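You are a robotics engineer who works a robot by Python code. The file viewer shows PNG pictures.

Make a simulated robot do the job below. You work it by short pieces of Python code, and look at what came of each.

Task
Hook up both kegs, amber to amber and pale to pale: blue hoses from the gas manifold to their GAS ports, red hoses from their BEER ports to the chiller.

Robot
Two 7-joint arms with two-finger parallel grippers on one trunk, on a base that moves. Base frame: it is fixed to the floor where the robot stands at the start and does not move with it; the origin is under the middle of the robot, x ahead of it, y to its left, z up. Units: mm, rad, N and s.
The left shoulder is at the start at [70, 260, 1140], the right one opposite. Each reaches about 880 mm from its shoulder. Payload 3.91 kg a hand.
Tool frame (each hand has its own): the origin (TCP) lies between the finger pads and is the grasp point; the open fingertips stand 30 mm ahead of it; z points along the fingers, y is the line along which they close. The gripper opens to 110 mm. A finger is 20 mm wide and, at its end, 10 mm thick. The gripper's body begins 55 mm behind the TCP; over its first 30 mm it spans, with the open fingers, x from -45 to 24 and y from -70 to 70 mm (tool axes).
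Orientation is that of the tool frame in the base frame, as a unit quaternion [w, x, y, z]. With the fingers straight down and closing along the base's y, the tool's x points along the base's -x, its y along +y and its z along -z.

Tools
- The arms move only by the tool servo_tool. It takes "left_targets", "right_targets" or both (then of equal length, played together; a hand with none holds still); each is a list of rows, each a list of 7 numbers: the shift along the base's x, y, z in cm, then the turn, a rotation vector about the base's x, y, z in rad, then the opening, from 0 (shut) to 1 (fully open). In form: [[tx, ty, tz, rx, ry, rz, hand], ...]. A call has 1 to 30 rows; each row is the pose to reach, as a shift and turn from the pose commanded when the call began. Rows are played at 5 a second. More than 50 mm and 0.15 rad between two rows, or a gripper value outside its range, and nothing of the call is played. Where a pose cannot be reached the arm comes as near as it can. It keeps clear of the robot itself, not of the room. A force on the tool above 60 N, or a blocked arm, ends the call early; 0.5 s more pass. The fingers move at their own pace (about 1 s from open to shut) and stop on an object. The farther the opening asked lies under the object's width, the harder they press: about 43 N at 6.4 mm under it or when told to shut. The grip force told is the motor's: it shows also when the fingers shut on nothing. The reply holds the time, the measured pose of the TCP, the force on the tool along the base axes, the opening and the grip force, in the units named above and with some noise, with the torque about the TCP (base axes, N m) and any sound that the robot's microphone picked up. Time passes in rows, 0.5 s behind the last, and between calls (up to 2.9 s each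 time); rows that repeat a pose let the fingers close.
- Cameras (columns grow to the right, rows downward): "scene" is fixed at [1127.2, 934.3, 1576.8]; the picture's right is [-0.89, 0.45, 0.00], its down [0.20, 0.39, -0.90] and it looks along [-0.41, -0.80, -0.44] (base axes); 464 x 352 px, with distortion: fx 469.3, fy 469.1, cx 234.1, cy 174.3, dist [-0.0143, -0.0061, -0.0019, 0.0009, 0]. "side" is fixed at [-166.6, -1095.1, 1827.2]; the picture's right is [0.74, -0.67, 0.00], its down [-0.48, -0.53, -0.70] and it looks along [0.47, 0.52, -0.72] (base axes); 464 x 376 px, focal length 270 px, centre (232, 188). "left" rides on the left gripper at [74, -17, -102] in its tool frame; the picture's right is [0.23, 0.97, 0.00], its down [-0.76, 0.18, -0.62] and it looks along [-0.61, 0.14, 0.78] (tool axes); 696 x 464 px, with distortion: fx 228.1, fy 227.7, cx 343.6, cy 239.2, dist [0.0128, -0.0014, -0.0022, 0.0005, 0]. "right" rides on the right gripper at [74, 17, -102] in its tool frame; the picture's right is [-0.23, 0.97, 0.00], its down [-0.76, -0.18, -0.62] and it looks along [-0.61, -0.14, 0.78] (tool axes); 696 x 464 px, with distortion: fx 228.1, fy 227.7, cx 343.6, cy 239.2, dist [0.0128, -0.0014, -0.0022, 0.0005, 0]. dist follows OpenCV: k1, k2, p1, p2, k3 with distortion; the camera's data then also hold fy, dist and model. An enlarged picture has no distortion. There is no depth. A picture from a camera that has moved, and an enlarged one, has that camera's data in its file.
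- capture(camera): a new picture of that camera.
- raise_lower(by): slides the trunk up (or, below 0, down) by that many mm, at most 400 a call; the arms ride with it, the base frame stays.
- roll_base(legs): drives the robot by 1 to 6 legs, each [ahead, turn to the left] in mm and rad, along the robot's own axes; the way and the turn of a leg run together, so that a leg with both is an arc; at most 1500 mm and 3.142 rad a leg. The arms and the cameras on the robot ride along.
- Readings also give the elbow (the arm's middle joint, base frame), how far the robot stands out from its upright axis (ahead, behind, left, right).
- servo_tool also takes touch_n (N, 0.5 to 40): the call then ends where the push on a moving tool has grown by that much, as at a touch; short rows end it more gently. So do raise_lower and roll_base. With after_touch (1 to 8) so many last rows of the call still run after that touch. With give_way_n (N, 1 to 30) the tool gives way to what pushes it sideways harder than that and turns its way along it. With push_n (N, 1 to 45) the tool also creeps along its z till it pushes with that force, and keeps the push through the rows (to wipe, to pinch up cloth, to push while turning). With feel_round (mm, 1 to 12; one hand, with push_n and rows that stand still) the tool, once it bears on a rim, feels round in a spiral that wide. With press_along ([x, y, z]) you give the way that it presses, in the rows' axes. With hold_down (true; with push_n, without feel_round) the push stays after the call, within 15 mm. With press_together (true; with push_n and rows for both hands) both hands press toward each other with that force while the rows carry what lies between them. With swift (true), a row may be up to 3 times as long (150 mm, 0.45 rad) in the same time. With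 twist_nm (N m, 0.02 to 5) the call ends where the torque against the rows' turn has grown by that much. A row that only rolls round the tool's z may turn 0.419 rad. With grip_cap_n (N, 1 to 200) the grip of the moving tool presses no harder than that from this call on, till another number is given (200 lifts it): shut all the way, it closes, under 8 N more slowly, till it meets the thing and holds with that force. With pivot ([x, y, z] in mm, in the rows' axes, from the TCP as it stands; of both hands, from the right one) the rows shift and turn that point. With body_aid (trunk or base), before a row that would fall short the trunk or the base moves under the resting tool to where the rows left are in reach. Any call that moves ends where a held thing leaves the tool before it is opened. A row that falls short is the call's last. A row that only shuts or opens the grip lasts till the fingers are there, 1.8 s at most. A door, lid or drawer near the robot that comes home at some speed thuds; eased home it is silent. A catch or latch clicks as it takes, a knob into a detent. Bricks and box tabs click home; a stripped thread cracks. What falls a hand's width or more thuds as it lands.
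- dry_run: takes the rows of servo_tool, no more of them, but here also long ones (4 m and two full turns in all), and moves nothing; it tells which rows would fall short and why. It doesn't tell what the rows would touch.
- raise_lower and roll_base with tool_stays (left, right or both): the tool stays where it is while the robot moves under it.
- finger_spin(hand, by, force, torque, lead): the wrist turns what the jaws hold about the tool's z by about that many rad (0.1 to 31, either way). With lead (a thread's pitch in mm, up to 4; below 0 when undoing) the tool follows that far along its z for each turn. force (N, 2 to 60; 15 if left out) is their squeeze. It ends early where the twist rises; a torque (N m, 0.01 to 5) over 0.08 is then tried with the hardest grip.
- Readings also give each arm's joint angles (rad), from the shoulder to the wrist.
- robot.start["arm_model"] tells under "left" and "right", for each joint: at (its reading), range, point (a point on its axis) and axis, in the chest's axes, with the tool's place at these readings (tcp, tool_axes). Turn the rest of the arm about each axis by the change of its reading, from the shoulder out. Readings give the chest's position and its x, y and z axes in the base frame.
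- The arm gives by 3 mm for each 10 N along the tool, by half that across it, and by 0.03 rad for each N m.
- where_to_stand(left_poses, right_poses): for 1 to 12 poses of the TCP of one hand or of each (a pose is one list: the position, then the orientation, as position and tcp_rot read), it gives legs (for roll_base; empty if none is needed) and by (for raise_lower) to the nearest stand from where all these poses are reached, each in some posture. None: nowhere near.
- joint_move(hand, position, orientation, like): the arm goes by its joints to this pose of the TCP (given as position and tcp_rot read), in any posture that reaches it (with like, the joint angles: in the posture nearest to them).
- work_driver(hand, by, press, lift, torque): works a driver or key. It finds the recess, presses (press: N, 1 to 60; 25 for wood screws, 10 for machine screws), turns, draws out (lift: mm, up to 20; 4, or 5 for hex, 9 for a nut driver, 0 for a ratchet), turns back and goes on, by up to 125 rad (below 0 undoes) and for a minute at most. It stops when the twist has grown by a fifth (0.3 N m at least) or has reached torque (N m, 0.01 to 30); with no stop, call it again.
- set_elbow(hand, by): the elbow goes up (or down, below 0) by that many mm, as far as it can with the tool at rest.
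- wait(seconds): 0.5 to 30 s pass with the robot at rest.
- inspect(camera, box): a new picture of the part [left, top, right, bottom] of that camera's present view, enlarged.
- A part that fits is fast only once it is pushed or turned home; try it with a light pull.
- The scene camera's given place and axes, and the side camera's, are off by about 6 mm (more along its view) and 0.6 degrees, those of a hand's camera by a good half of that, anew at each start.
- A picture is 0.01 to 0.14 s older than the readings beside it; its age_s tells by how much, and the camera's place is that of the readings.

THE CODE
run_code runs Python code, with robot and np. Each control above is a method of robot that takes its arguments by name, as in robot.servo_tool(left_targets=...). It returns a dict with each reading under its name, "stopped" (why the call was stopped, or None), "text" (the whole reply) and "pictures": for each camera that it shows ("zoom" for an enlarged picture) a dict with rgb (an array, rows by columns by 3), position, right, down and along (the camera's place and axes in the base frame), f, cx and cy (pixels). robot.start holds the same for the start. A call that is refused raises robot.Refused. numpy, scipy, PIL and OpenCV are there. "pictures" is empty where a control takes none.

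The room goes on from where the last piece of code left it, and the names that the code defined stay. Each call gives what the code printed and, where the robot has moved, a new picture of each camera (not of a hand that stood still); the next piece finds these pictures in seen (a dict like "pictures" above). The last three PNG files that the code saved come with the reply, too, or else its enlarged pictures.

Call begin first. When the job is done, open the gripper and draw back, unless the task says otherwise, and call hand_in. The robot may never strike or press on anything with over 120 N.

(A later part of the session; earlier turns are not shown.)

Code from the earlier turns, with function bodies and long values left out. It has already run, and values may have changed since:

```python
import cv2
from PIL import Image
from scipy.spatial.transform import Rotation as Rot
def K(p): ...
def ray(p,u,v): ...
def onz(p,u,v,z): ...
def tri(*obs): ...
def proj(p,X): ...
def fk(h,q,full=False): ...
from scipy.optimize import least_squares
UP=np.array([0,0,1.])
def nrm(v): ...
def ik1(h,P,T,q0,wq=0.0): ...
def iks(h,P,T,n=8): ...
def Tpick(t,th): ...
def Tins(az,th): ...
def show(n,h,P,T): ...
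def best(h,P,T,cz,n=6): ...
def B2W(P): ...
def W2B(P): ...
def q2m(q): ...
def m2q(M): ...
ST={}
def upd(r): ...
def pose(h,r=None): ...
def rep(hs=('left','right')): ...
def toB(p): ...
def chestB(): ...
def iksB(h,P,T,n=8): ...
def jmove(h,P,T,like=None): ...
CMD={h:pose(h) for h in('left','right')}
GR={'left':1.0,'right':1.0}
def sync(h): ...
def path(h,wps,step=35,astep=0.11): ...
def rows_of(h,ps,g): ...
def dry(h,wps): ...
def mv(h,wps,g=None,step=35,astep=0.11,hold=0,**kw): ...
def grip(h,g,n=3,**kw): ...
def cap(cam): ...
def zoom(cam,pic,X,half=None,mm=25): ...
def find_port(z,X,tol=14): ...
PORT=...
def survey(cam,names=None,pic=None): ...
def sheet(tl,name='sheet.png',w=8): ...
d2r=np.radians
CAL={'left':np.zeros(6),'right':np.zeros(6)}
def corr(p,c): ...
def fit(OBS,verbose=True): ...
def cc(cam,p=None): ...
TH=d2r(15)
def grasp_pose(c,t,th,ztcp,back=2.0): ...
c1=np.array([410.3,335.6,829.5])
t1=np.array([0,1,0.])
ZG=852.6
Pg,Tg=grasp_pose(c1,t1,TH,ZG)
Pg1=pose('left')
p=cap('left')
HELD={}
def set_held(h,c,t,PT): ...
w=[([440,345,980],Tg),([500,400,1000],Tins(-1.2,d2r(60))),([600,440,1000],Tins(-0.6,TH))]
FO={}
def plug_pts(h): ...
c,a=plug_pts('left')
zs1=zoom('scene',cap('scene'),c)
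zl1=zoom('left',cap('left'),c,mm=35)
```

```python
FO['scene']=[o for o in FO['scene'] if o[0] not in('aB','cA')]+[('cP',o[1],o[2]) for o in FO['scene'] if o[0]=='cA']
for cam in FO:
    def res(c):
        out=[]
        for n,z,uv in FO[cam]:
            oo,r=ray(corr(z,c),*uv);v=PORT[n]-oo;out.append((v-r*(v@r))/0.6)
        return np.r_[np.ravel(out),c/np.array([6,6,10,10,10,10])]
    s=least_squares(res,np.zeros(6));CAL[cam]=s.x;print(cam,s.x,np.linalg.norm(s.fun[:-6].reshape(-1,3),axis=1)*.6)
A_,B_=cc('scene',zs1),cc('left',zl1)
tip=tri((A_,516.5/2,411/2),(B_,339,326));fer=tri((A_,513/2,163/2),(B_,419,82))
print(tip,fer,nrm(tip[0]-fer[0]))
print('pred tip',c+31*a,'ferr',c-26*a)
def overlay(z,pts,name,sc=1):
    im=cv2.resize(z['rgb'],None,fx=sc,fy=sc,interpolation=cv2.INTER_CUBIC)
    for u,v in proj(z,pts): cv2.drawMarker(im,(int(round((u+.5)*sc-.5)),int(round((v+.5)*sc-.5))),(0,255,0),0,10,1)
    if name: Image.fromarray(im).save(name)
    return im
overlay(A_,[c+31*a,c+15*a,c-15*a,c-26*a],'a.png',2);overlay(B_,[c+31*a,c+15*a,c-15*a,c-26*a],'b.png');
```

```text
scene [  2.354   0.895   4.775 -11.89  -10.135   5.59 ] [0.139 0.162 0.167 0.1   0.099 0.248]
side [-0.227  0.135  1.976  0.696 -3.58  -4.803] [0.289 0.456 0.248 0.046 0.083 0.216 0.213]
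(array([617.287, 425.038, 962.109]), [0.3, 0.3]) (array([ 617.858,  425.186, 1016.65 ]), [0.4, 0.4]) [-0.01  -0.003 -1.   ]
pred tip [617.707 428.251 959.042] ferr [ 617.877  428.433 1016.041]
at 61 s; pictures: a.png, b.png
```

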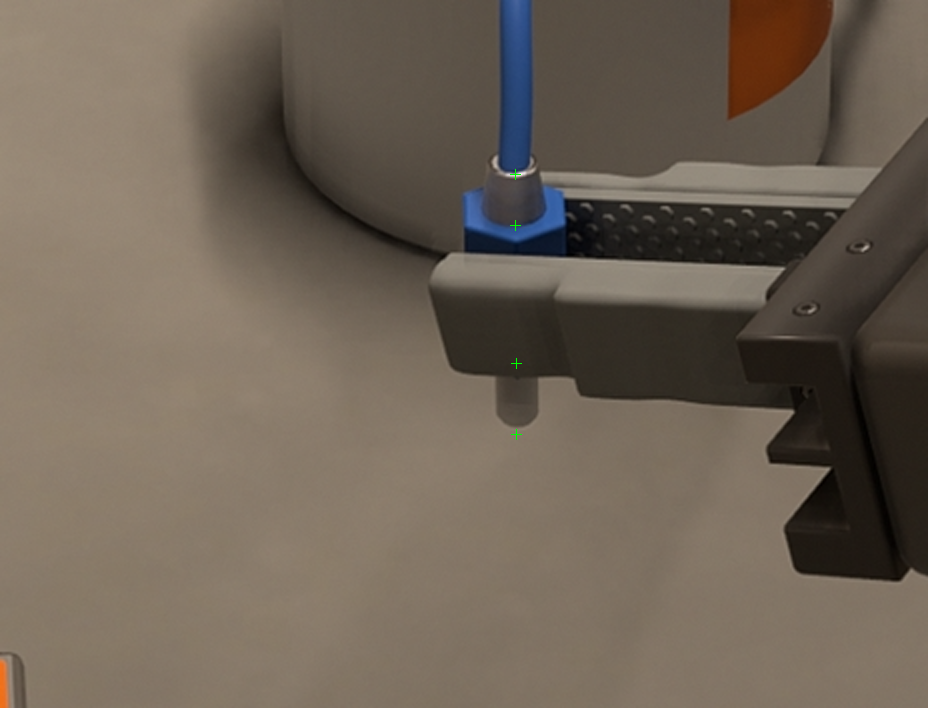

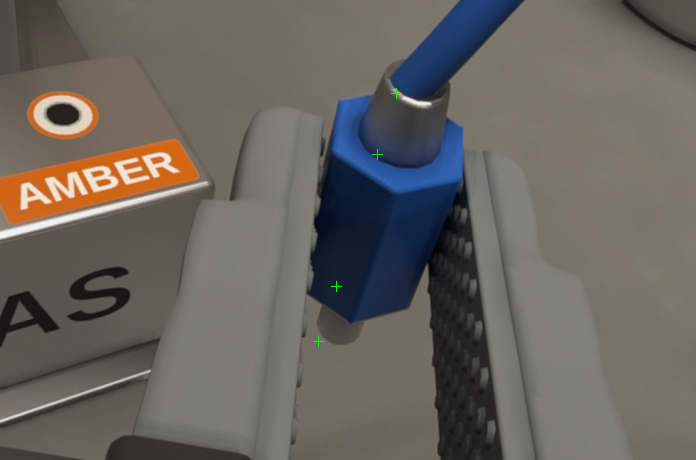

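```python
def cam_in_tool(h,p):
    P,T=pose(h);return T.T@(p['position']-P)
print(cam_in_tool('left',zl1))
def ins_T(h,az):
    a=HELD[h]['a'];return Tins(az,np.arctan2(a[2],-a[0]))
def ins_P(h,T,tip): return np.array(tip)-T@(HELD[h]['c']+31*HELD[h]['a'])
T=ins_T('left',-0.6)
w=[(ins_P('left',T,PORT['mA']+[0,0,50]),T),(ins_P('left',T,PORT['mA']+[0,0,8]),T)]
print(dry('left',w)['text'])
mv('left',w,step=12,hold=3);rep(['left'])
def look(h,port,cams=('scene',),sc=2):
    out={};ims=[]
    c,a=plug_pts(h)
    for cam in (h,)+tuple(cams):
        p=cap(cam);z=zoom(cam,p,(PORT[port]+c+15*a)/2,mm=32)
        if z is None: print(cam,'no view');continue
        z=cc(cam,z);out[cam]=z
        print(cam,'port',proj(z,PORT[port]).round(1),'found',find_port(z,PORT[port],6),'tip',proj(z,c+31*a).round(1))
        overlay(z,[c+31*a,c-26*a,PORT[port]],'v_%s.png'%cam,1 if cam in('left','right') else sc)
    print(cam_in_tool(h,cap(h)),'tip-port',(c+31*a-PORT[port]).round(1))
    return out
V=look('left','mA')
```

```text
[  75.87   -14.96  -100.739]
every row is in reach
left P [727.1 443.7 942.8] z [ 0.799 -0.54  -0.264] x [ 0.221 -0.146  0.964] F [ 0.4 -0.1  0. ] gap 19.4 grip 42.9 q [ 0.89  0.55 -1.46  0.28  0.31  0.86 -1.75] elb [ 337.  430. 1149.]
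t 64.6 stopped None base [-0.3, 1.8, -0.369] chest [1.1, -1.9, 1358.8]
left port [[341. 265.]] found None tip [[347.2 248.6]]
scene port [[262.9 173. ]] found None tip [[266.2 159.8]]
[  74.369  -16.978 -100.655] tip-port [-1.6  1.4  7.2]
at 65 s; pictures: scene, left, side, v_left.png, v_scene.png
```

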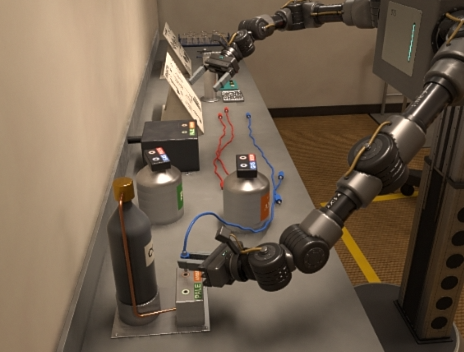

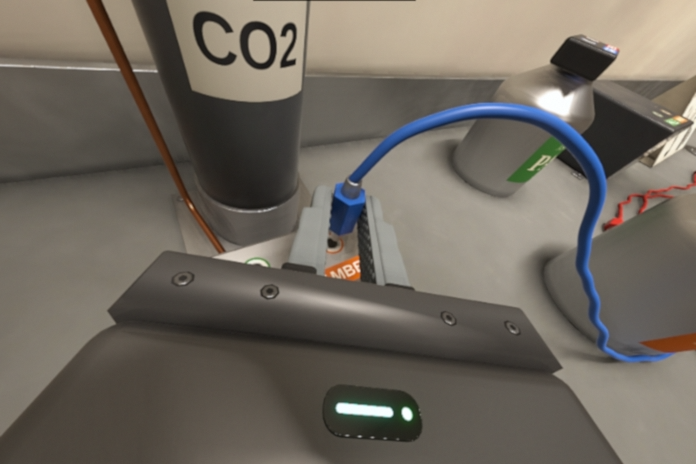

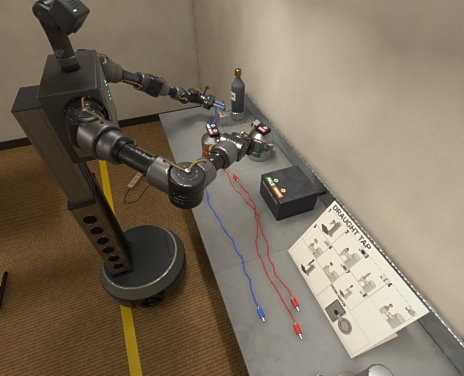

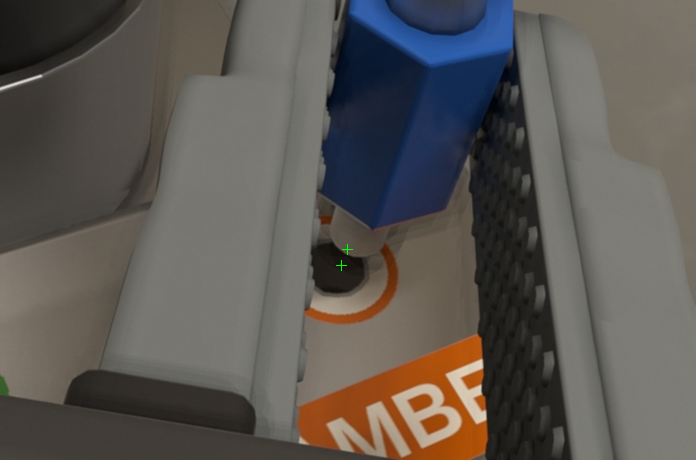

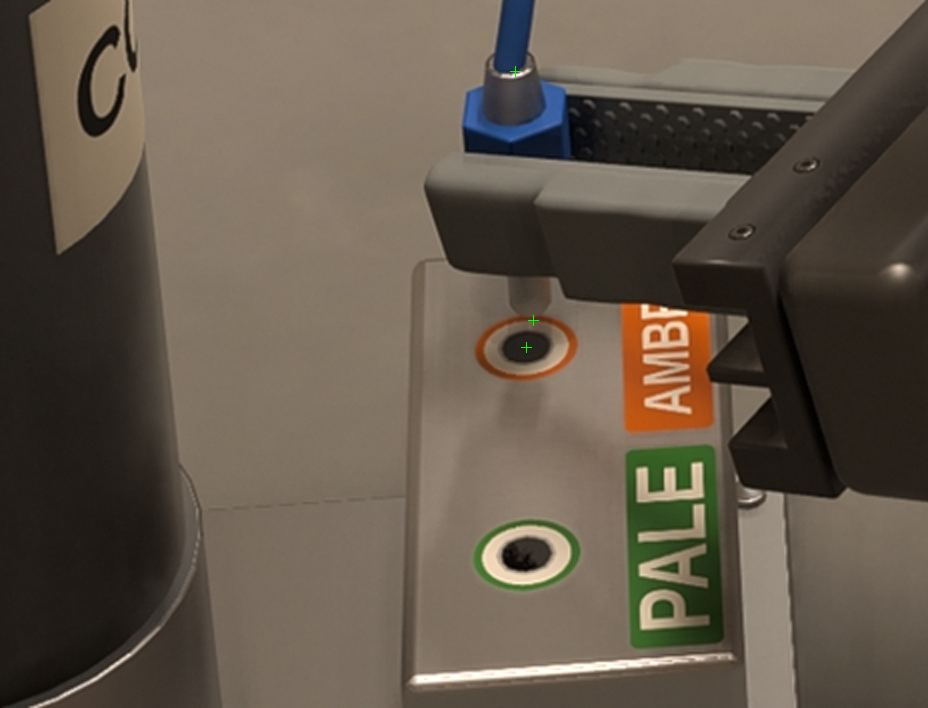

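```python
tip=tri((V['left'],359,232),(V['scene'],529.5/2,305/2));po=tri((V['left'],337,266),(V['scene'],526/2,347/2))
print(tip,po,tip[0]-po[0])
print('tip rel cmd, tool',CMD['left'][1].T@(tip[0]-CMD['left'][0]),HELD['left']['c']+31*HELD['left']['a'])
mv('left',[(CMD['left'][0]+[0,0,15],None)],step=8)
r=upd(robot.raise_lower(by=-70,tool_stays='both'));print(r['text'][:100]);rep()
print(CMD['left'][0],CMD['right'][0])
```

```text
(array([746.405, 429.223, 905.508]), [0.1, 0.1]) (array([747.437, 430.243, 896.393]), [0.0, 0.0]) [-1.032 -1.02   9.116]
tip rel cmd, tool [-30.903   0.816  31.231] [-32.146   0.     32.406]
t: 67.1
left_position: [838.9, 147.8, 958.7]
left_tcp_rot: [0.284, 0.703, -0.371, 0.536]
left_contac
left P [728.5 441.5 958.7] z [ 0.795 -0.546 -0.264] x [ 0.218 -0.148  0.965] F [ 0.4 -0.5  0. ] gap 19.4 grip 43.5 q [ 1.09  0.85 -1.73  0.87  0.35  0.52 -1.64] elb [ 310.  521. 1160.]
right P [ 660.9 -251.5 1152.3] z [ 0.667  0.556 -0.497] x [0.384 0.315 0.868] F [ 0.5 -0.5 -0.2] gap 110.0 grip 0.0 q [ 1.48  0.97 -1.44  1.79 -0.58 -0.13 -1.54] elb [ 309. -556. 1272.]
t 67.1 stopped None base [-0.3, 1.8, -0.369] chest [0.2, 1.1, 1292.1]
[728.713 442.315 958.544] [ 660. -250. 1150.]
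at 67 s; pictures: scene, left, side
```

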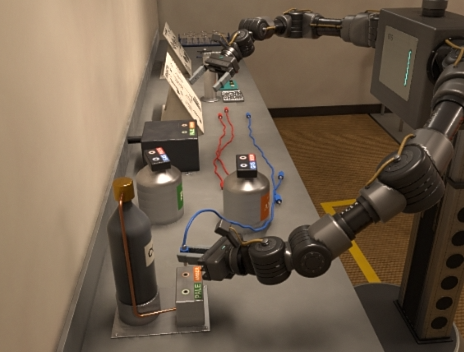

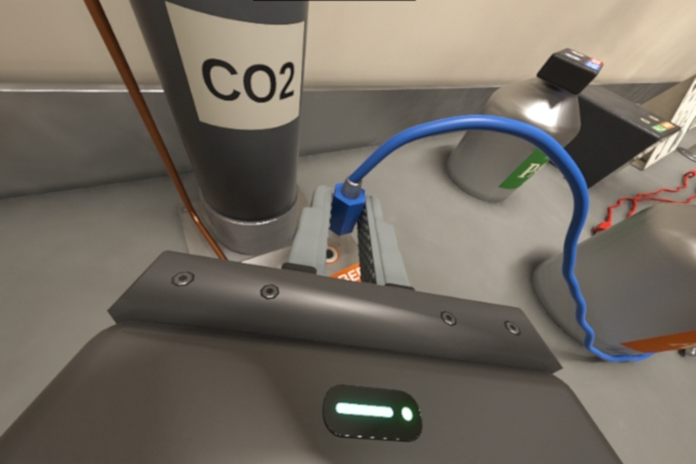

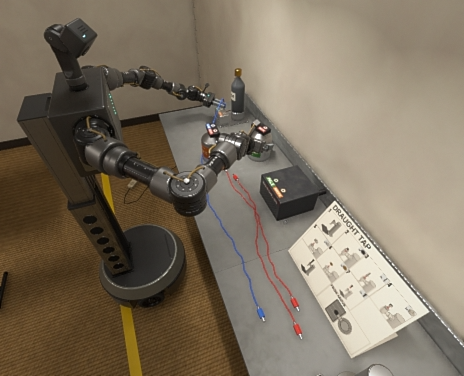

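```python
mv('left',[(CMD['left'][0]+[1,1,-20],None)],step=6,hold=3);rep(['left'])
V=look('left','mA')
```

```text
left P [729.6 443.3 938.1] z [ 0.795 -0.546 -0.264] x [ 0.218 -0.148  0.965] F [ 0.2 -0.5 -0.8] gap 19.4 grip 42.8 q [ 1.03  0.8  -1.7   0.77  0.37  0.57 -1.63] elb [ 315.  512. 1146.]
t 68.6 stopped None base [-0.3, 1.8, -0.369] chest [0.1, 1.2, 1292.0]
left port [[348.5 268.8]] found None tip [[343.5 256.6]]
scene port [[262.9 167.1]] found None tip [[260.5 163.5]]
[  73.715  -16.855 -101.254] tip-port [0.8 1.  2.5]
at 69 s; pictures: scene, left, side, v_left.png, v_scene.png
```

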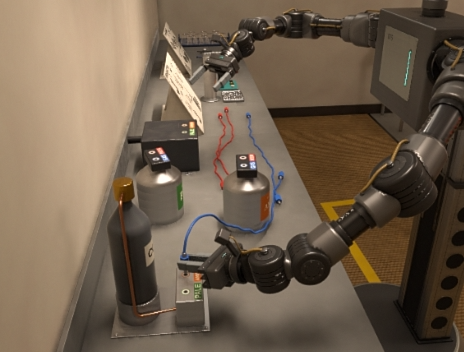

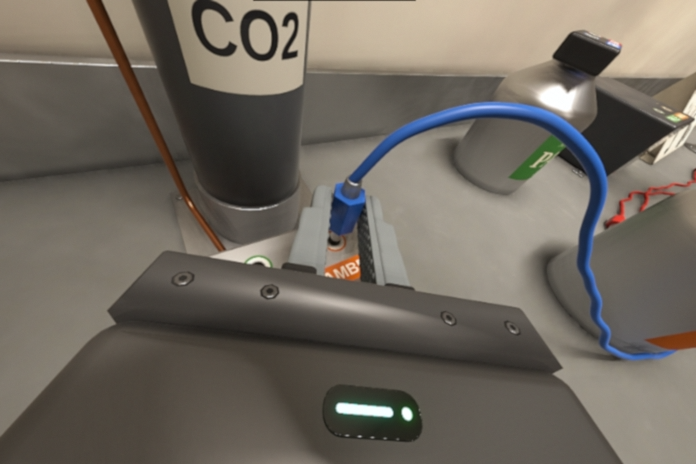

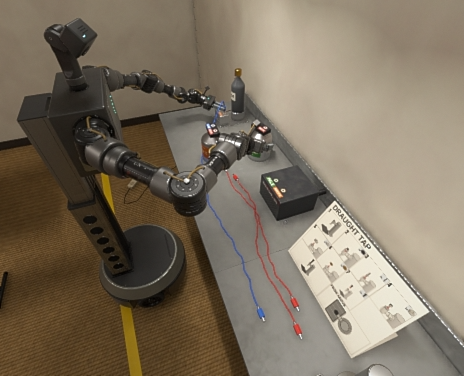

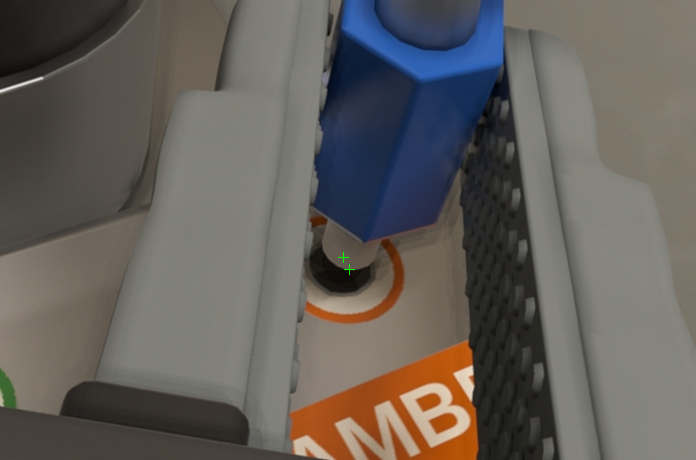

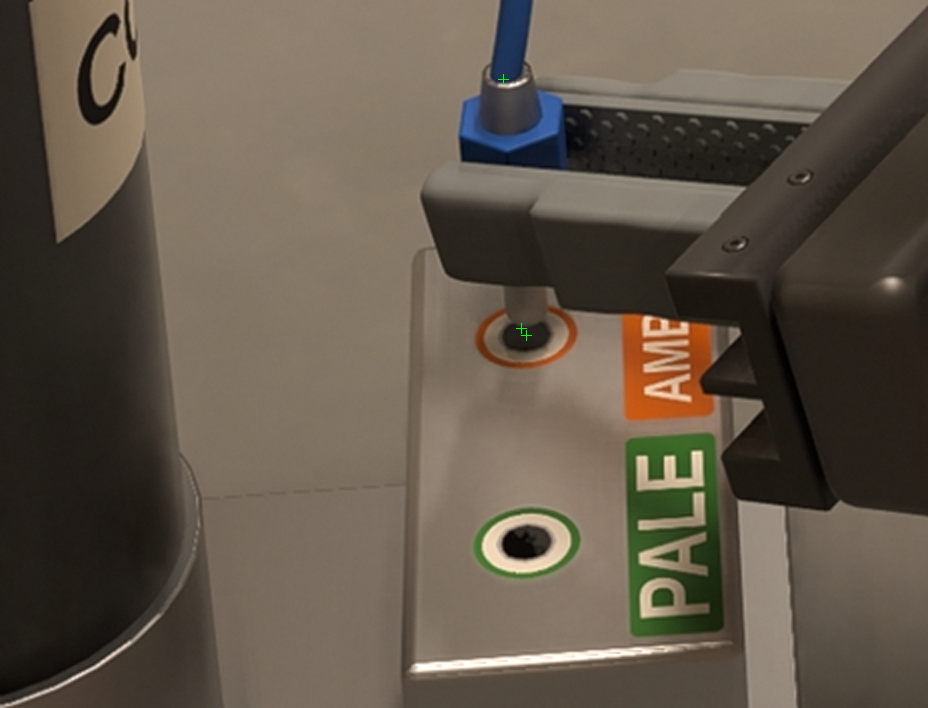

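```python
def extra(r):
    return [l for l in r['text'].split('\n') if not any(l.startswith(k) for k in('t:','left_','right_','trunk','robot x','stands','chest'))]
def push(h,port,dz=2.0,n=12,fmax=22):
    for i in range(n):
        r=mv(h,[(CMD[h][0]+[0,0,-dz],None)],hold=2)
        c,a=plug_pts(h);F=W2B(r[h+'_contact_force'])
        print('cmd z',CMD[h][0][2].round(1),'tip-port',(c+31*a-PORT[port]).round(1),'F',F.round(1),'M',W2B(r[h+'_moment']).round(2),extra(r))
        if abs(F[2])>fmax or np.hypot(*F[:2])>12 or r['stopped']: break
push('left','mA',2.0,12,15)
V=look('left','mA')
```

```text
cmd z 936.5 tip-port [-0.7  1.7  0.7] F [ 0.3 -0.2 -0.6] M [ 0.04 -0.02  0.03] ["left joints allow a turn about the tool's z of: [2.094, -6.109]"]
cmd z 934.5 tip-port [ 1.1  1.6 -1. ] F [-0.3  0.2  0.1] M [0.06 0.   0.  ] ["left joints allow a turn about the tool's z of: [2.094, -6.109]"]
cmd z 932.5 tip-port [ 1.3  0.2 -3.3] F [ 0.2 -0.9  0.9] M [ 0.04 -0.01  0.02] ["left joints allow a turn about the tool's z of: [2.094, -6.109]"]
cmd z 930.5 tip-port [ 2.   0.9 -5.5] F [-0.1  0.6 -0.3] M [ 0.02  0.03 -0.04] ["left joints allow a turn about the tool's z of: [2.094, -6.109]"]
cmd z 928.5 tip-port [ 0.6  0.3 -7.5] F [0.6 1.  3.2] M [-0.02 -0.15  0.02] ["left joints allow a turn about the tool's z of: [2.094, -5.934]"]
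cmd z 926.5 tip-port [ 0.8  0.3 -7.7] F [0.4 0.7 4.6] M [-0.04 -0.14 -0.01] ["left joints allow a turn about the tool's z of: [2.094, -5.934]"]
cmd z 924.5 tip-port [ -0.4   0.5 -10.2] F [0.5 0.3 3.4] M [-0.05 -0.14  0.02] ["left joints allow a turn about the tool's z of: [1.92, -5.934]"]
cmd z 922.5 tip-port [  0.5   2.1 -11.9] F [0.4 0.1 5.3] M [-0.06 -0.13  0.  ] ["left joints allow a turn about the tool's z of: [1.92, -5.934]"]
cmd z 920.5 tip-port [  0.6   2.  -12.3] F [-0.9 -0.2  6.7] M [-0.08 -0.09  0.03] ["left joints allow a turn about the tool's z of: [1.92, -5.934]"]
cmd z 918.5 tip-port [  1.3  -0.1 -12.1] F [-0.1 -0.6  8.9] M [-0.1  -0.17 -0.02] ["left joints allow a turn about the tool's z of: [1.92, -5.934]"]
cmd z 916.5 tip-port [  0.9   1.5 -13.3] F [ 0.3  0.3 10.9] M [-0.14 -0.22  0.01] ["left joints allow a turn about the tool's z of: [1.92, -5.934]"]
!! left stopped: None err 6.9 0.016
cmd z 921.4 tip-port [  0.9   1.5 -13.8] F [-1.2 -0.4 12.6] M [-0.16 -0.27  0.  ] ["left joints allow a turn about the tool's z of: [1.92, -5.934]"]
left port [[361.3 231.8]] found None tip [[331.2 287.6]]
scene port [[262.9 149.1]] found None tip [[262.6 180.9]]
[  74.386  -16.139 -101.442] tip-port [  0.9   1.5 -13.8]
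at 77 s; pictures: scene, left, side, v_left.png, v_scene.png
```

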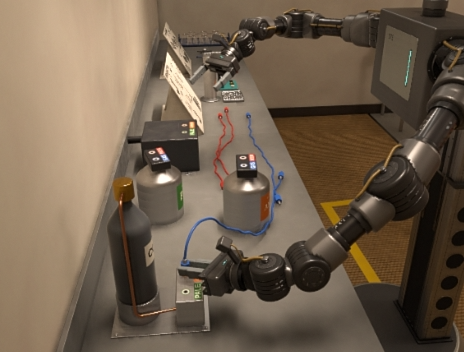

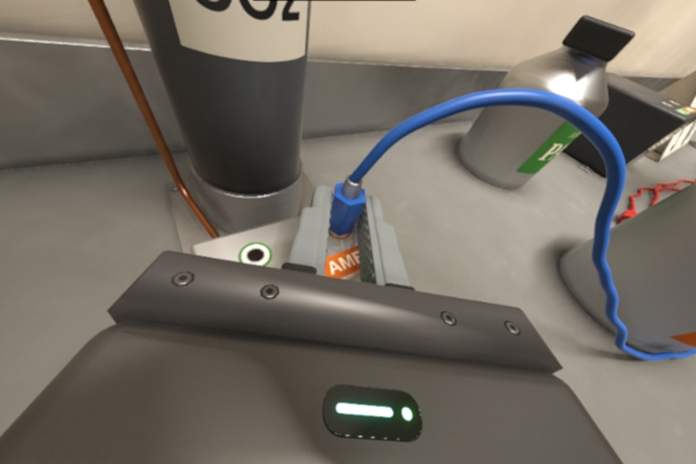

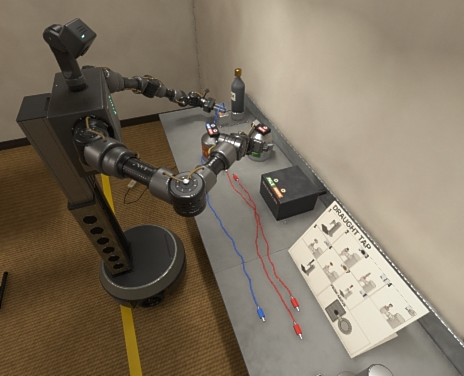

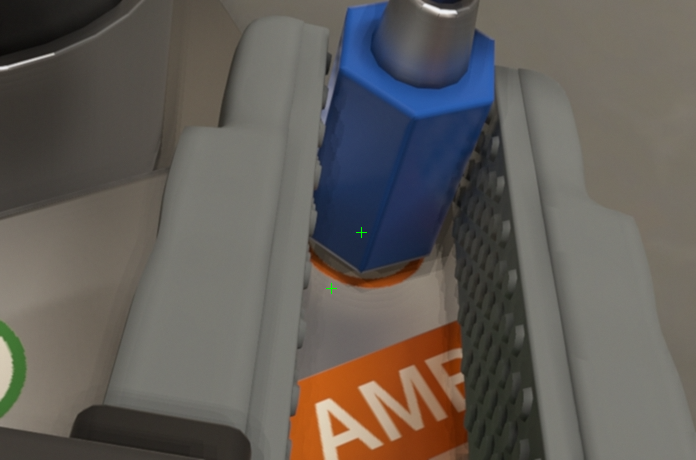

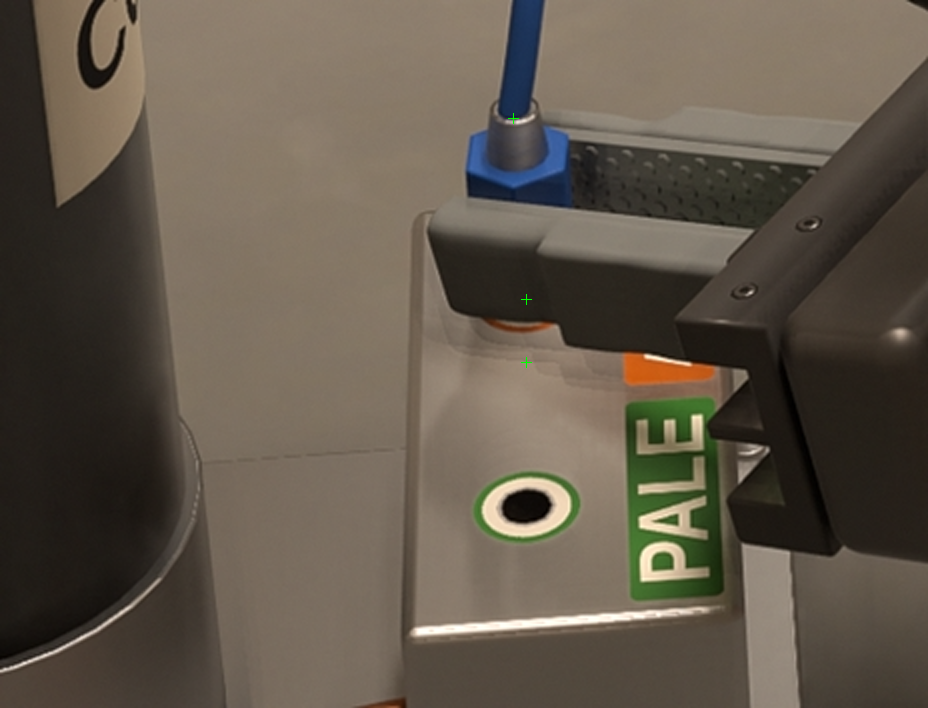

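```python
CMD['left']=(np.array([729.713,443.315,914.544]),T)
def mv(h,wps,g=None,step=35,astep=0.11,hold=0,tol=6,**kw):
    if g is not None: GR[h]=g
    ps=path(h,wps,step,astep); ps+= [ps[-1]]*hold
    while ps:
        c,ps=ps[:30],ps[30:]
        r=upd(robot.servo_tool(**{h+'_targets':rows_of(h,c,GR[h])},**kw))
        CMD[h]=c[-1];P,T=pose(h)
        e=np.linalg.norm(P-CMD[h][0]);ea=Rot.from_matrix(T@CMD[h][1].T).magnitude()
        if r['stopped']:
            print('!!',h,'stopped:',r['stopped'][:150],'err',round(e,1),round(ea,3)); sync(h); return r
        if e>tol or ea>tol/100:
            print('!! off',h,round(e,1),round(ea,3),extra(r)); return r
    return r
def extra(r):
    return [l for l in r['text'].split('\n') if not any(l.startswith(k) for k in('t:','left_','right_','trunk','robot x','stands','chest','left joints','right joints'))]
def push(h,port,dz=2.0,n=12,fmax=22):
    for i in range(n):
        r=mv(h,[(CMD[h][0]+[0,0,-dz],None)],hold=2,tol=30)
        c,a=plug_pts(h);F=W2B(r[h+'_contact_force']);ex=extra(r)
        print('cmd z',CMD[h][0][2].round(1),'tip-port',(c+31*a-PORT[port]).round(1),'F',F.round(1),'M',W2B(r[h+'_moment']).round(2),ex)
        if abs(F[2])>fmax or np.hypot(*F[:2])>12 or r['stopped'] or any('click' in e for e in ex): break
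push('left','mA',2.0,9,26)
V=look('left','mA')
```

```text
cmd z 912.5 tip-port [  1.1   0.8 -14.8] F [-0.1 -1.  14.9] M [-0.19 -0.31 -0.02] []
cmd z 910.5 tip-port [  0.1   0.7 -17.3] F [ 1.  -0.4 11.6] M [-0.19 -0.26 -0.03] ['heard: snap']
cmd z 908.5 tip-port [  0.1   0.6 -17.2] F [ 0.3  0.6 17.2] M [-0.15 -0.21  0.02] []
cmd z 906.5 tip-port [  0.1   0.7 -17.3] F [-0.7  0.5 19.7] M [-0.17 -0.26 -0.04] []
cmd z 904.5 tip-port [  0.2   0.6 -17.3] F [-1.6 -0.6 22.4] M [-0.23 -0.21  0.01] []
cmd z 902.5 tip-port [  0.2   0.7 -17.3] F [-0.8 -1.8 24.8] M [-0.25 -0.21 -0.05] []
cmd z 900.5 tip-port [  0.4   0.6 -17.3] F [-1.2 -0.6 28.3] M [-0.27 -0.29 -0.07] []
left port [[358.8 220.2]] found None tip [[330.5 294.1]]
scene port [[262.9 149.1]] found None tip [[264.4 186.6]]
[  73.532  -17.637 -100.344] tip-port [  0.4   0.6 -17.3]
at 82 s; pictures: scene, left, side, v_left.png, v_scene.png
```

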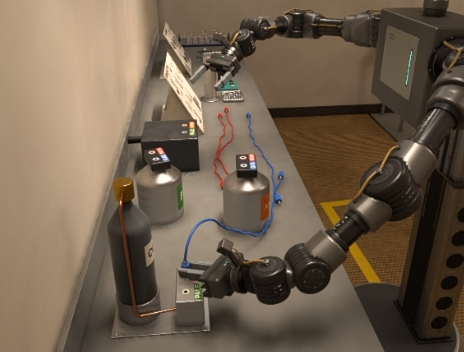

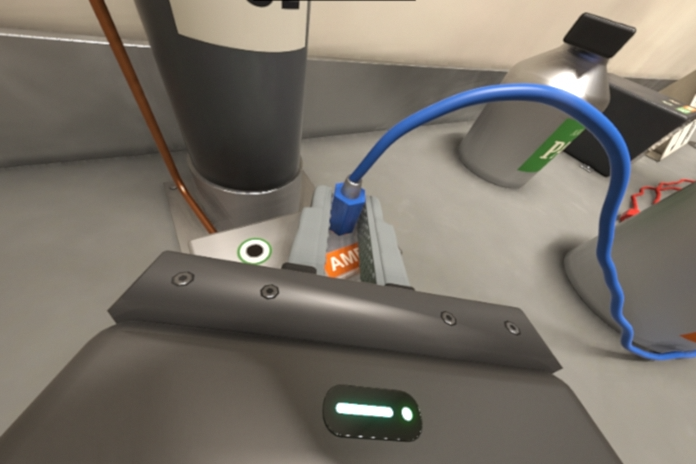

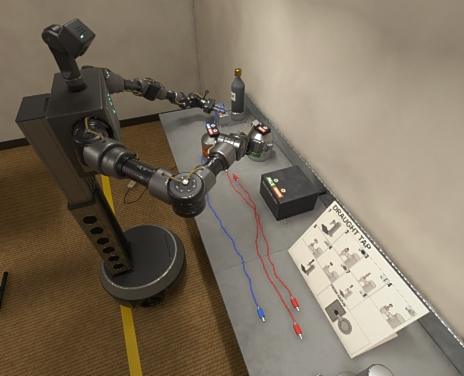

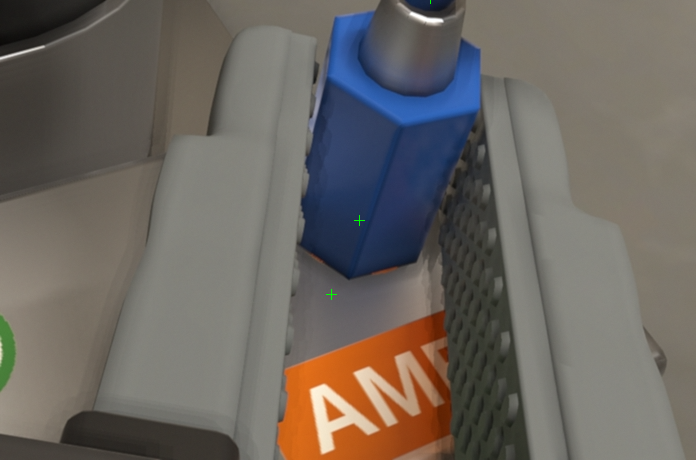

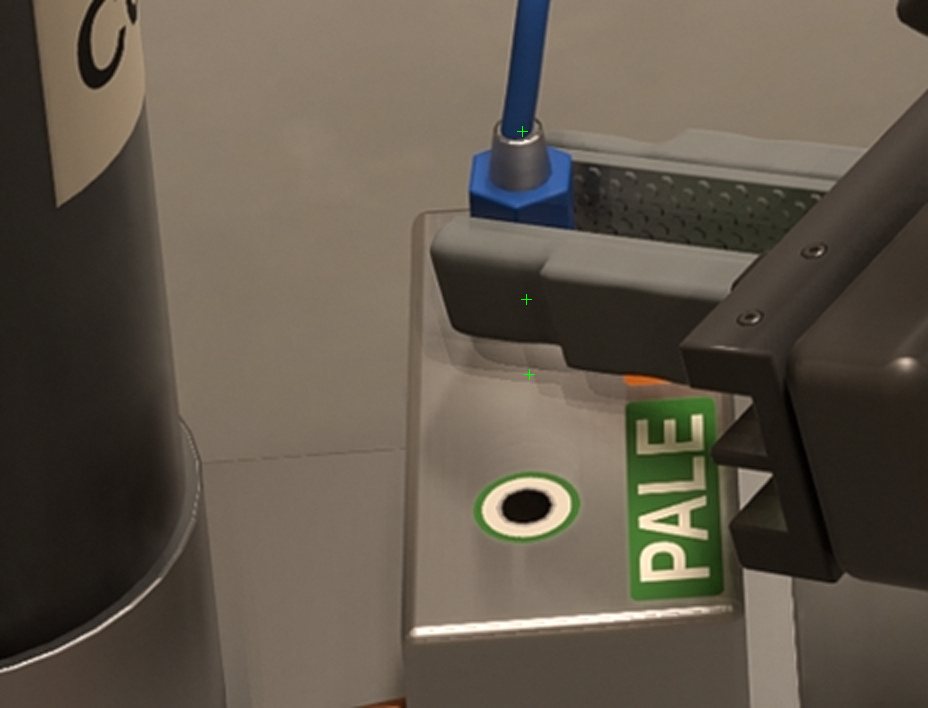

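```python
def unload_pull(h,port,pull=4):
    P,T=pose(h)
    mv(h,[([*CMD[h][0][:2],P[2]],None)],step=4,hold=2,tol=30)
    z0=None
    for i in range(7):
        c,a=plug_pts(h);F=W2B(ST[h+'_contact_force']);print('pull: cmd',CMD[h][0][2].round(1),(c+31*a-PORT[port]).round(1),F.round(1))
        if F[2]<-pull: break
        r=mv(h,[(CMD[h][0]+[0,0,1.5],None)],hold=2,tol=30)
        if extra(r): print(extra(r))
    mv(h,[(CMD[h][0]+[0,0,F[2]*0.65],None)],hold=2,tol=30)
    c,a=plug_pts(h);print('rest',(c+31*a-PORT[port]).round(1),W2B(ST[h+'_contact_force']).round(1))
unload_pull('left','mA')
```

```text
pull: cmd 917.5 [  0.1   0.7 -17.4] [ 0.6 -0.3  0. ]
pull: cmd 919.0 [  1.1   1.2 -18.3] [ 0.8 -0.  -2.1]
pull: cmd 920.5 [  1.1   1.1 -18.2] [-1.2 -1.  -6.9]
rest [  1.1   1.3 -18.3] [0.9 0.2 2.3]
at 86 s; pictures: scene, right, side
```

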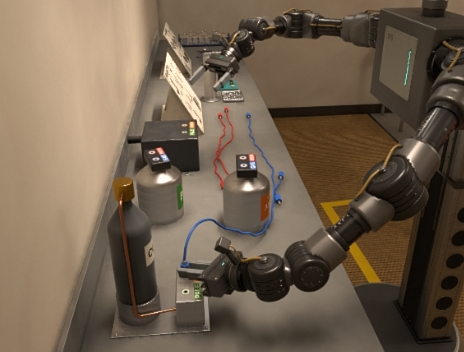

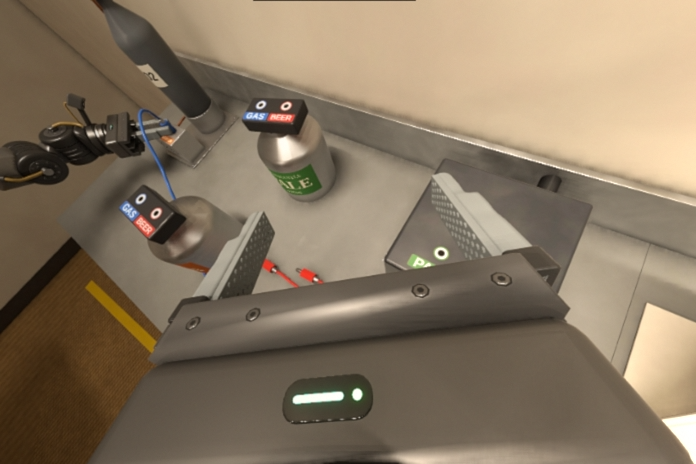

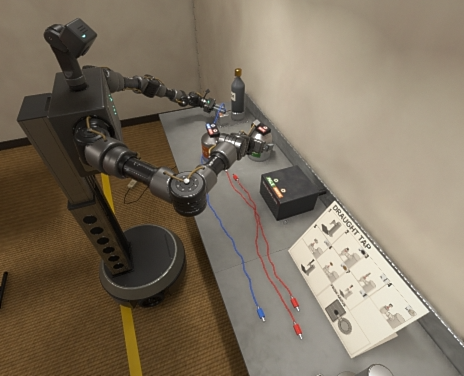

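```python
def release(h,back=70,g=0.33):
    grip(h,g,3)
    P,T=CMD[h]
    r=mv(h,[(P-back*T[:,2]+[0,0,4],None)],step=10,hold=1);print(extra(r),W2B(r[h+'_contact_force']).round(1))
release('left')
p=cap('left');z=zoom('left',p,PORT['mA']+[0,0,15],mm=45)
w=[([600,470,1050],Tins(-0.6,d2r(20))),([480,260,1120],Tins(-1.3,d2r(45)))]
print(dry('left',w)['text'])
mv('left',w,g=0.42,hold=2);rep()
p=cap('left');z=zoom('left',p,[440,0,830],mm=130)
```

```text
[] [-0.4  0.5 -0.7]
every row is in reach
left P [ 478.3  260.8 1120. ] z [ 0.19  -0.68  -0.708] x [ 0.192 -0.682  0.706] F [ 0.7 -0.9 -0.9] gap 46.1 grip 0.0 q [ 1.75  1.17 -1.74  2.1  -0.77  0.3  -1.8 ] elb [ 244.  598. 1319.]
right P [ 661.7 -252.3 1150.1] z [ 0.667  0.556 -0.497] x [0.384 0.315 0.868] F [-0.3 -0.3  0.2] gap 110.0 grip 0.1 q [ 1.46  0.97 -1.42  1.79 -0.59 -0.13 -1.55] elb [ 309. -556. 1270.]
t 92.4 stopped None base [-0.3, 1.8, -0.369] chest [1.1, -0.9, 1291.5]
at 92 s; pictures: scene, left, side, 263_zoom.png, 267_zoom.png
```

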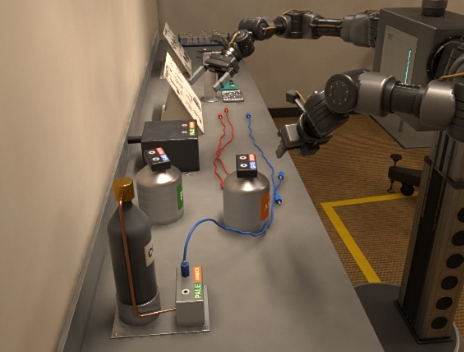

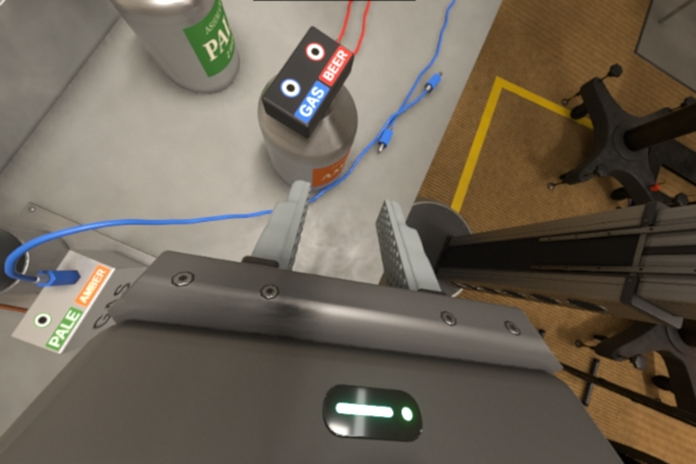

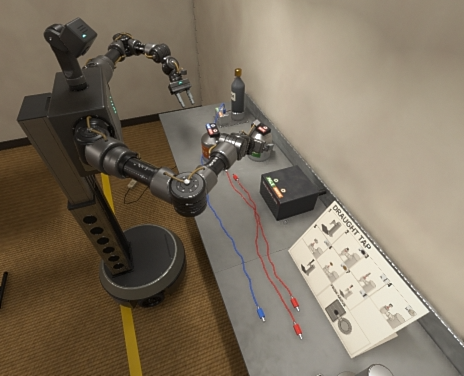

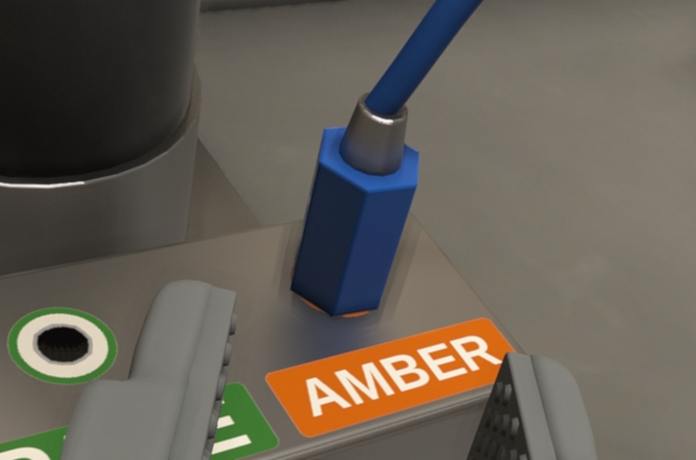

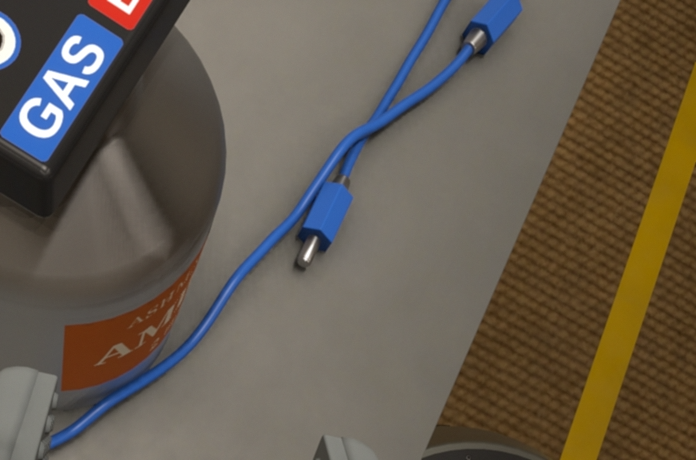

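```python
zz=cc('left',z)
pr,pf=onz(zz,477,39,830),onz(zz,508,5,830);print(pr,pf,nrm(pf-pr))
print('blue2 plug',onz(zz,337,192,830),onz(zz,303,262,830))
t=nrm(pf-pr);c=pr+17*t
for thd in[0,8,15,25]:
    for cz in[1290,1360,1420]:
        P,T=grasp_pose(c,t,d2r(thd),853)
        print(thd,cz,'R',best('right',P,T,cz,8),'L',best('left',P,T,cz,8))
```

```text
[ 423.904 -141.989  830.   ] [ 415.72  -172.372  830.   ] [-0.26  -0.966  0.   ]
blue2 plug [458.834 -13.079 830.   ] [459.011  33.432 830.   ]
0 1290 R (0.3, [1.4, 0.4, -2.0, 1.9, -1.2, -0.3, -1.4]) L None
0 1360 R (0.12, [0.2, 0.1, -0.6, 1.8, 0.7, -1.9, 1.8]) L None
0 1420 R (0.37, [1.0, 0.4, -1.8, 1.5, -1.1, -0.5, -1.8]) L None
8 1290 R (0.25, [1.4, 0.2, -2.1, 1.8, -1.2, -0.2, -1.3]) L (0.06, [1.3, -0.3, -1.8, 1.1, -1.2, -0.2, 1.2])
8 1360 R (0.25, [1.3, 0.2, -2.0, 1.6, -1.2, -0.3, -1.5]) L (0.04, [1.0, -0.4, -1.6, 0.8, -1.2, -0.4, 0.8])
8 1420 R (0.27, [1.1, 0.2, -1.9, 1.4, -1.2, -0.4, -1.7]) L (0.02, [0.7, -0.4, -0.9, 0.6, -0.9, -1.0, -0.0])
15 1290 R (0.21, [1.5, 0.1, -2.2, 1.7, -1.3, -0.1, -1.2]) L (0.16, [1.2, -0.2, -1.7, 1.2, -1.1, -0.2, 1.1])
15 1360 R (0.2, [1.3, 0.1, -2.1, 1.5, -1.3, -0.2, -1.4]) L (0.14, [1.0, -0.3, -1.6, 1.0, -1.1, -0.3, 0.8])
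15 1420 R (0.21, [1.1, 0.1, -2.0, 1.3, -1.3, -0.3, -1.6]) L (0.07, [0.5, -0.3, -0.7, 0.8, -0.8, -1.1, -0.2])
25 1290 R (0.15, [1.5, -0.0, -2.2, 1.6, -1.3, 0.0, -1.2]) L (0.29, [1.2, -0.1, -1.7, 1.3, -1.0, -0.2, 1.0])
25 1360 R (0.12, [1.3, -0.0, -2.2, 1.4, -1.3, -0.1, -1.4]) L (0.26, [0.9, -0.1, -1.5, 1.1, -1.0, -0.3, 0.7])
25 1420 R (0.08, [0.4, 0.1, -1.0, 1.3, 0.7, -1.9, 2.0]) L (0.19, [0.8, -0.2, -1.4, 0.8, -0.9, -0.3, 0.4])
at 92 s; pictures: none, as the robot has not moved
```

```python
r=upd(robot.raise_lower(by=60,tool_stays='both'));rep()
TH2=d2r(12)
P,T=grasp_pose(c,t,TH2,853)
w=[([520,-190,1100],Tins(1.25,d2r(60))),(P+[0,0,80],T)]
d=dry('right',w+[(P,T)])['text'];print(d)
if 'every row' in d:
    mv('right',w,g=0.42,hold=2);rep(['right'])
    pR=cap('right');zR=cc('right',zoom('right',pR,c,mm=40))
    pL=cap('left');zL=cc('left',zoom('left',pL,c,mm=40))
```

```text
left P [ 478.6  261.4 1119.6] z [ 0.191 -0.68  -0.708] x [ 0.191 -0.681  0.707] F [ 0.4 -0.2 -0.5] gap 46.1 grip 0.0 q [ 1.65  1.16 -1.82  2.07 -0.66  0.23 -1.9 ] elb [ 252.  594. 1354.]
right P [ 661.1 -251.7 1150.1] z [ 0.668  0.554 -0.497] x [0.384 0.316 0.868] F [-0.2 -0.1 -0.1] gap 110.0 grip 0.0 q [ 1.36  0.96 -1.47  1.77 -0.46 -0.15 -1.64] elb [ 309. -555. 1298.]
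t 94.0 stopped None base [-0.3, 1.8, -0.369] chest [-0.9, -0.9, 1347.8]
every row is in reach
right P [ 422.4 -152.5  934.1] z [-0.049 -0.2   -0.979] x [ 0.264  0.942 -0.206] F [-0.3 -1.1 -0.4] gap 45.8 grip 0.0 q [ 1.53  0.18 -2.12  1.84 -1.24 -0.12 -1.21] elb [ 444. -301. 1316.]
t 97.6 stopped None base [-0.3, 1.8, -0.369] chest [-0.7, -0.5, 1348.2]
at 98 s; pictures: scene, right, side, 273_zoom.png, 275_zoom.png
```

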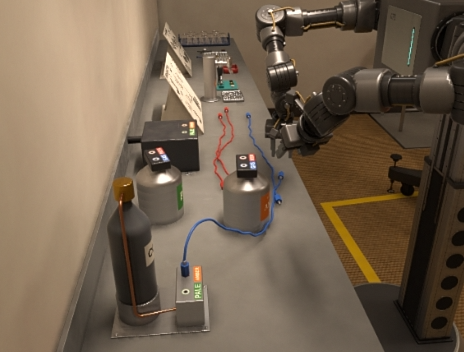

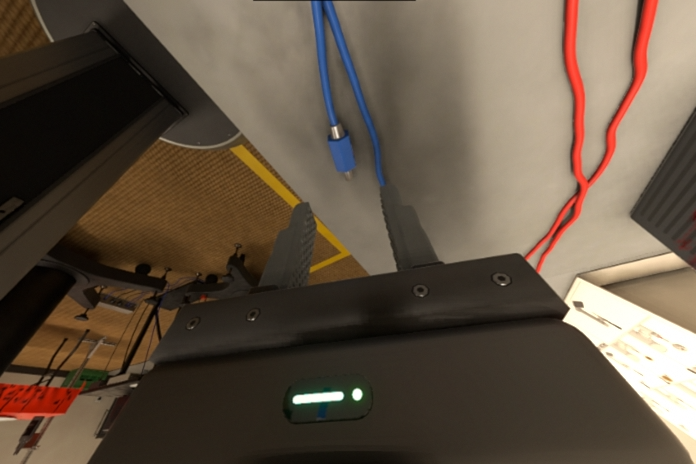

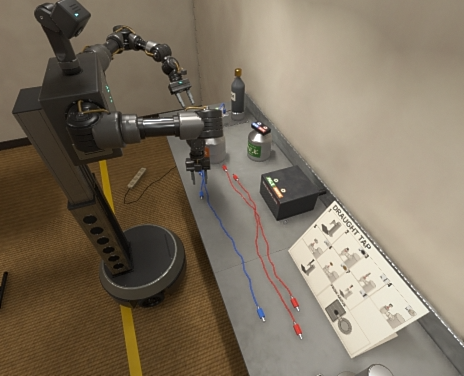

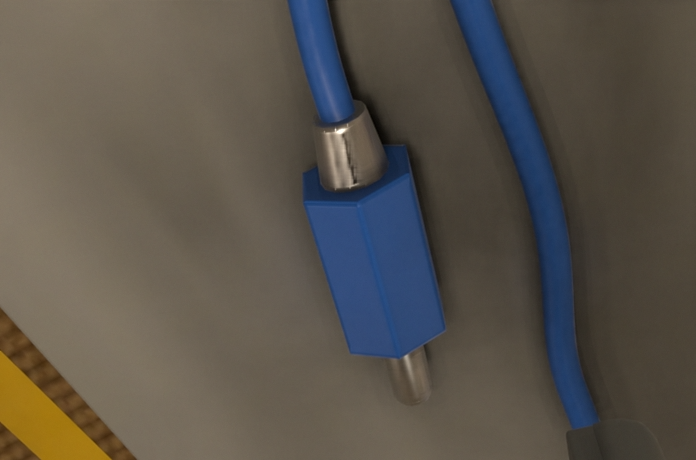

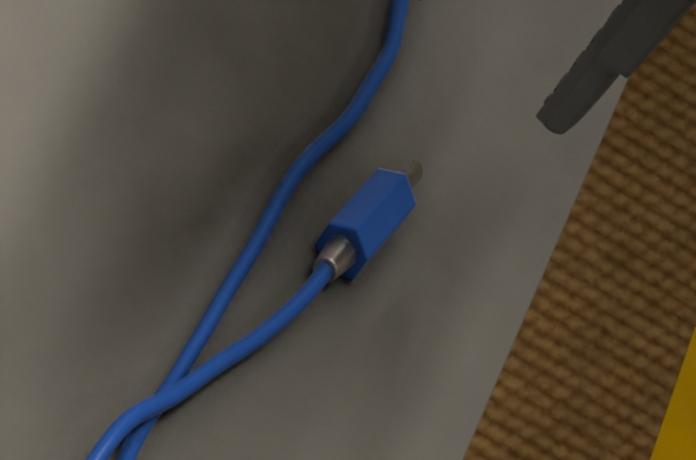

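```python
print(tri((zR,337,112),(zL,323,270)),tri((zR,413,390),(zL,414,169)))
f_,t_=onz(zR,337,112,830),onz(zR,413,390,830);print(f_,t_,np.linalg.norm(t_-f_),nrm(t_-f_))
print('ridge',onz(zR,358,204,840),onz(zR,397,357,840))
t=nrm(t_-f_);c=f_+26*t;n=np.cross(UP,t)
for uv in[(505,100),(545,200),(562,300),(570,380)]:
    X=onz(zR,*uv,823.5)-c;print((X@t).round(1),(X@n).round(1))
overlay(zR,[c+31*t,c-26*t,c+15*t+[0,0,10],c-15*t+[0,0,10]],'a.png');
```

```text
(array([ 425.426, -140.9  ,  822.4  ]), [0.5, 0.5]) (array([ 411.035, -196.836,  821.1  ]), [0.4, 0.4])
[ 426.32  -138.079  830.   ] [ 412.898 -191.148  830.   ] 54.73975331796136 [-0.245 -0.969  0.   ]
ridge [ 423.949 -148.451  840.   ] [ 416.18  -176.845  840.   ]
-17.8 26.8
1.0 30.9
21.5 31.3
39.8 30.6
at 98 s; pictures: a.png
```

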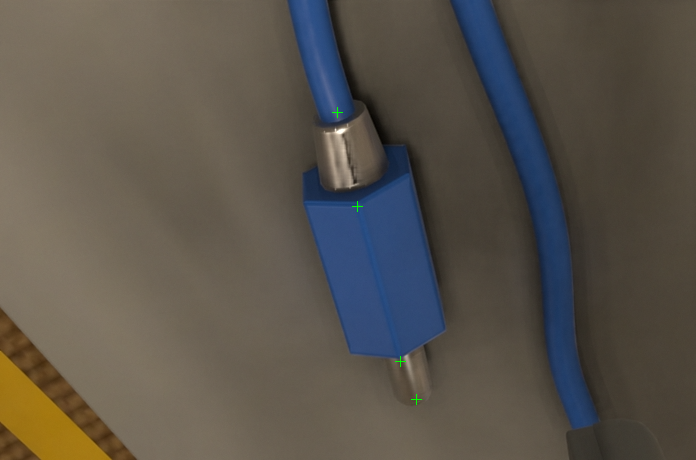

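```python
c=f_+25.3*t
def zg(th): return 820+30*np.cos(th)+10*np.sin(th)+1.0
P,T=grasp_pose(c,t,TH2,zg(TH2));print(P)
mv('right',[(P+[0,0,24],T)],g=0.26,step=15,hold=3);rep(['right'])
pR=cap('right');zR=cc('right',zoom('right',pR,c,mm=35))
overlay(zR,[c+29.5*t,c-25.3*t,c+15*t+[0,0,10],c-15*t+[0,0,10]],'a.png');
```

```text
[ 421.776 -156.047  852.424]
right P [ 421.7 -157.8  877.8] z [-0.046 -0.199 -0.979] x [ 0.245  0.948 -0.204] F [0.  0.5 0.3] gap 29.0 grip 0.1 q [ 1.42  0.16 -2.17  1.71 -1.18 -0.19 -1.32] elb [ 438. -291. 1272.]
t 99.2 stopped None base [-0.3, 1.8, -0.369] chest [-1.0, -0.8, 1348.2]
at 99 s; pictures: scene, right, side, a.png
```

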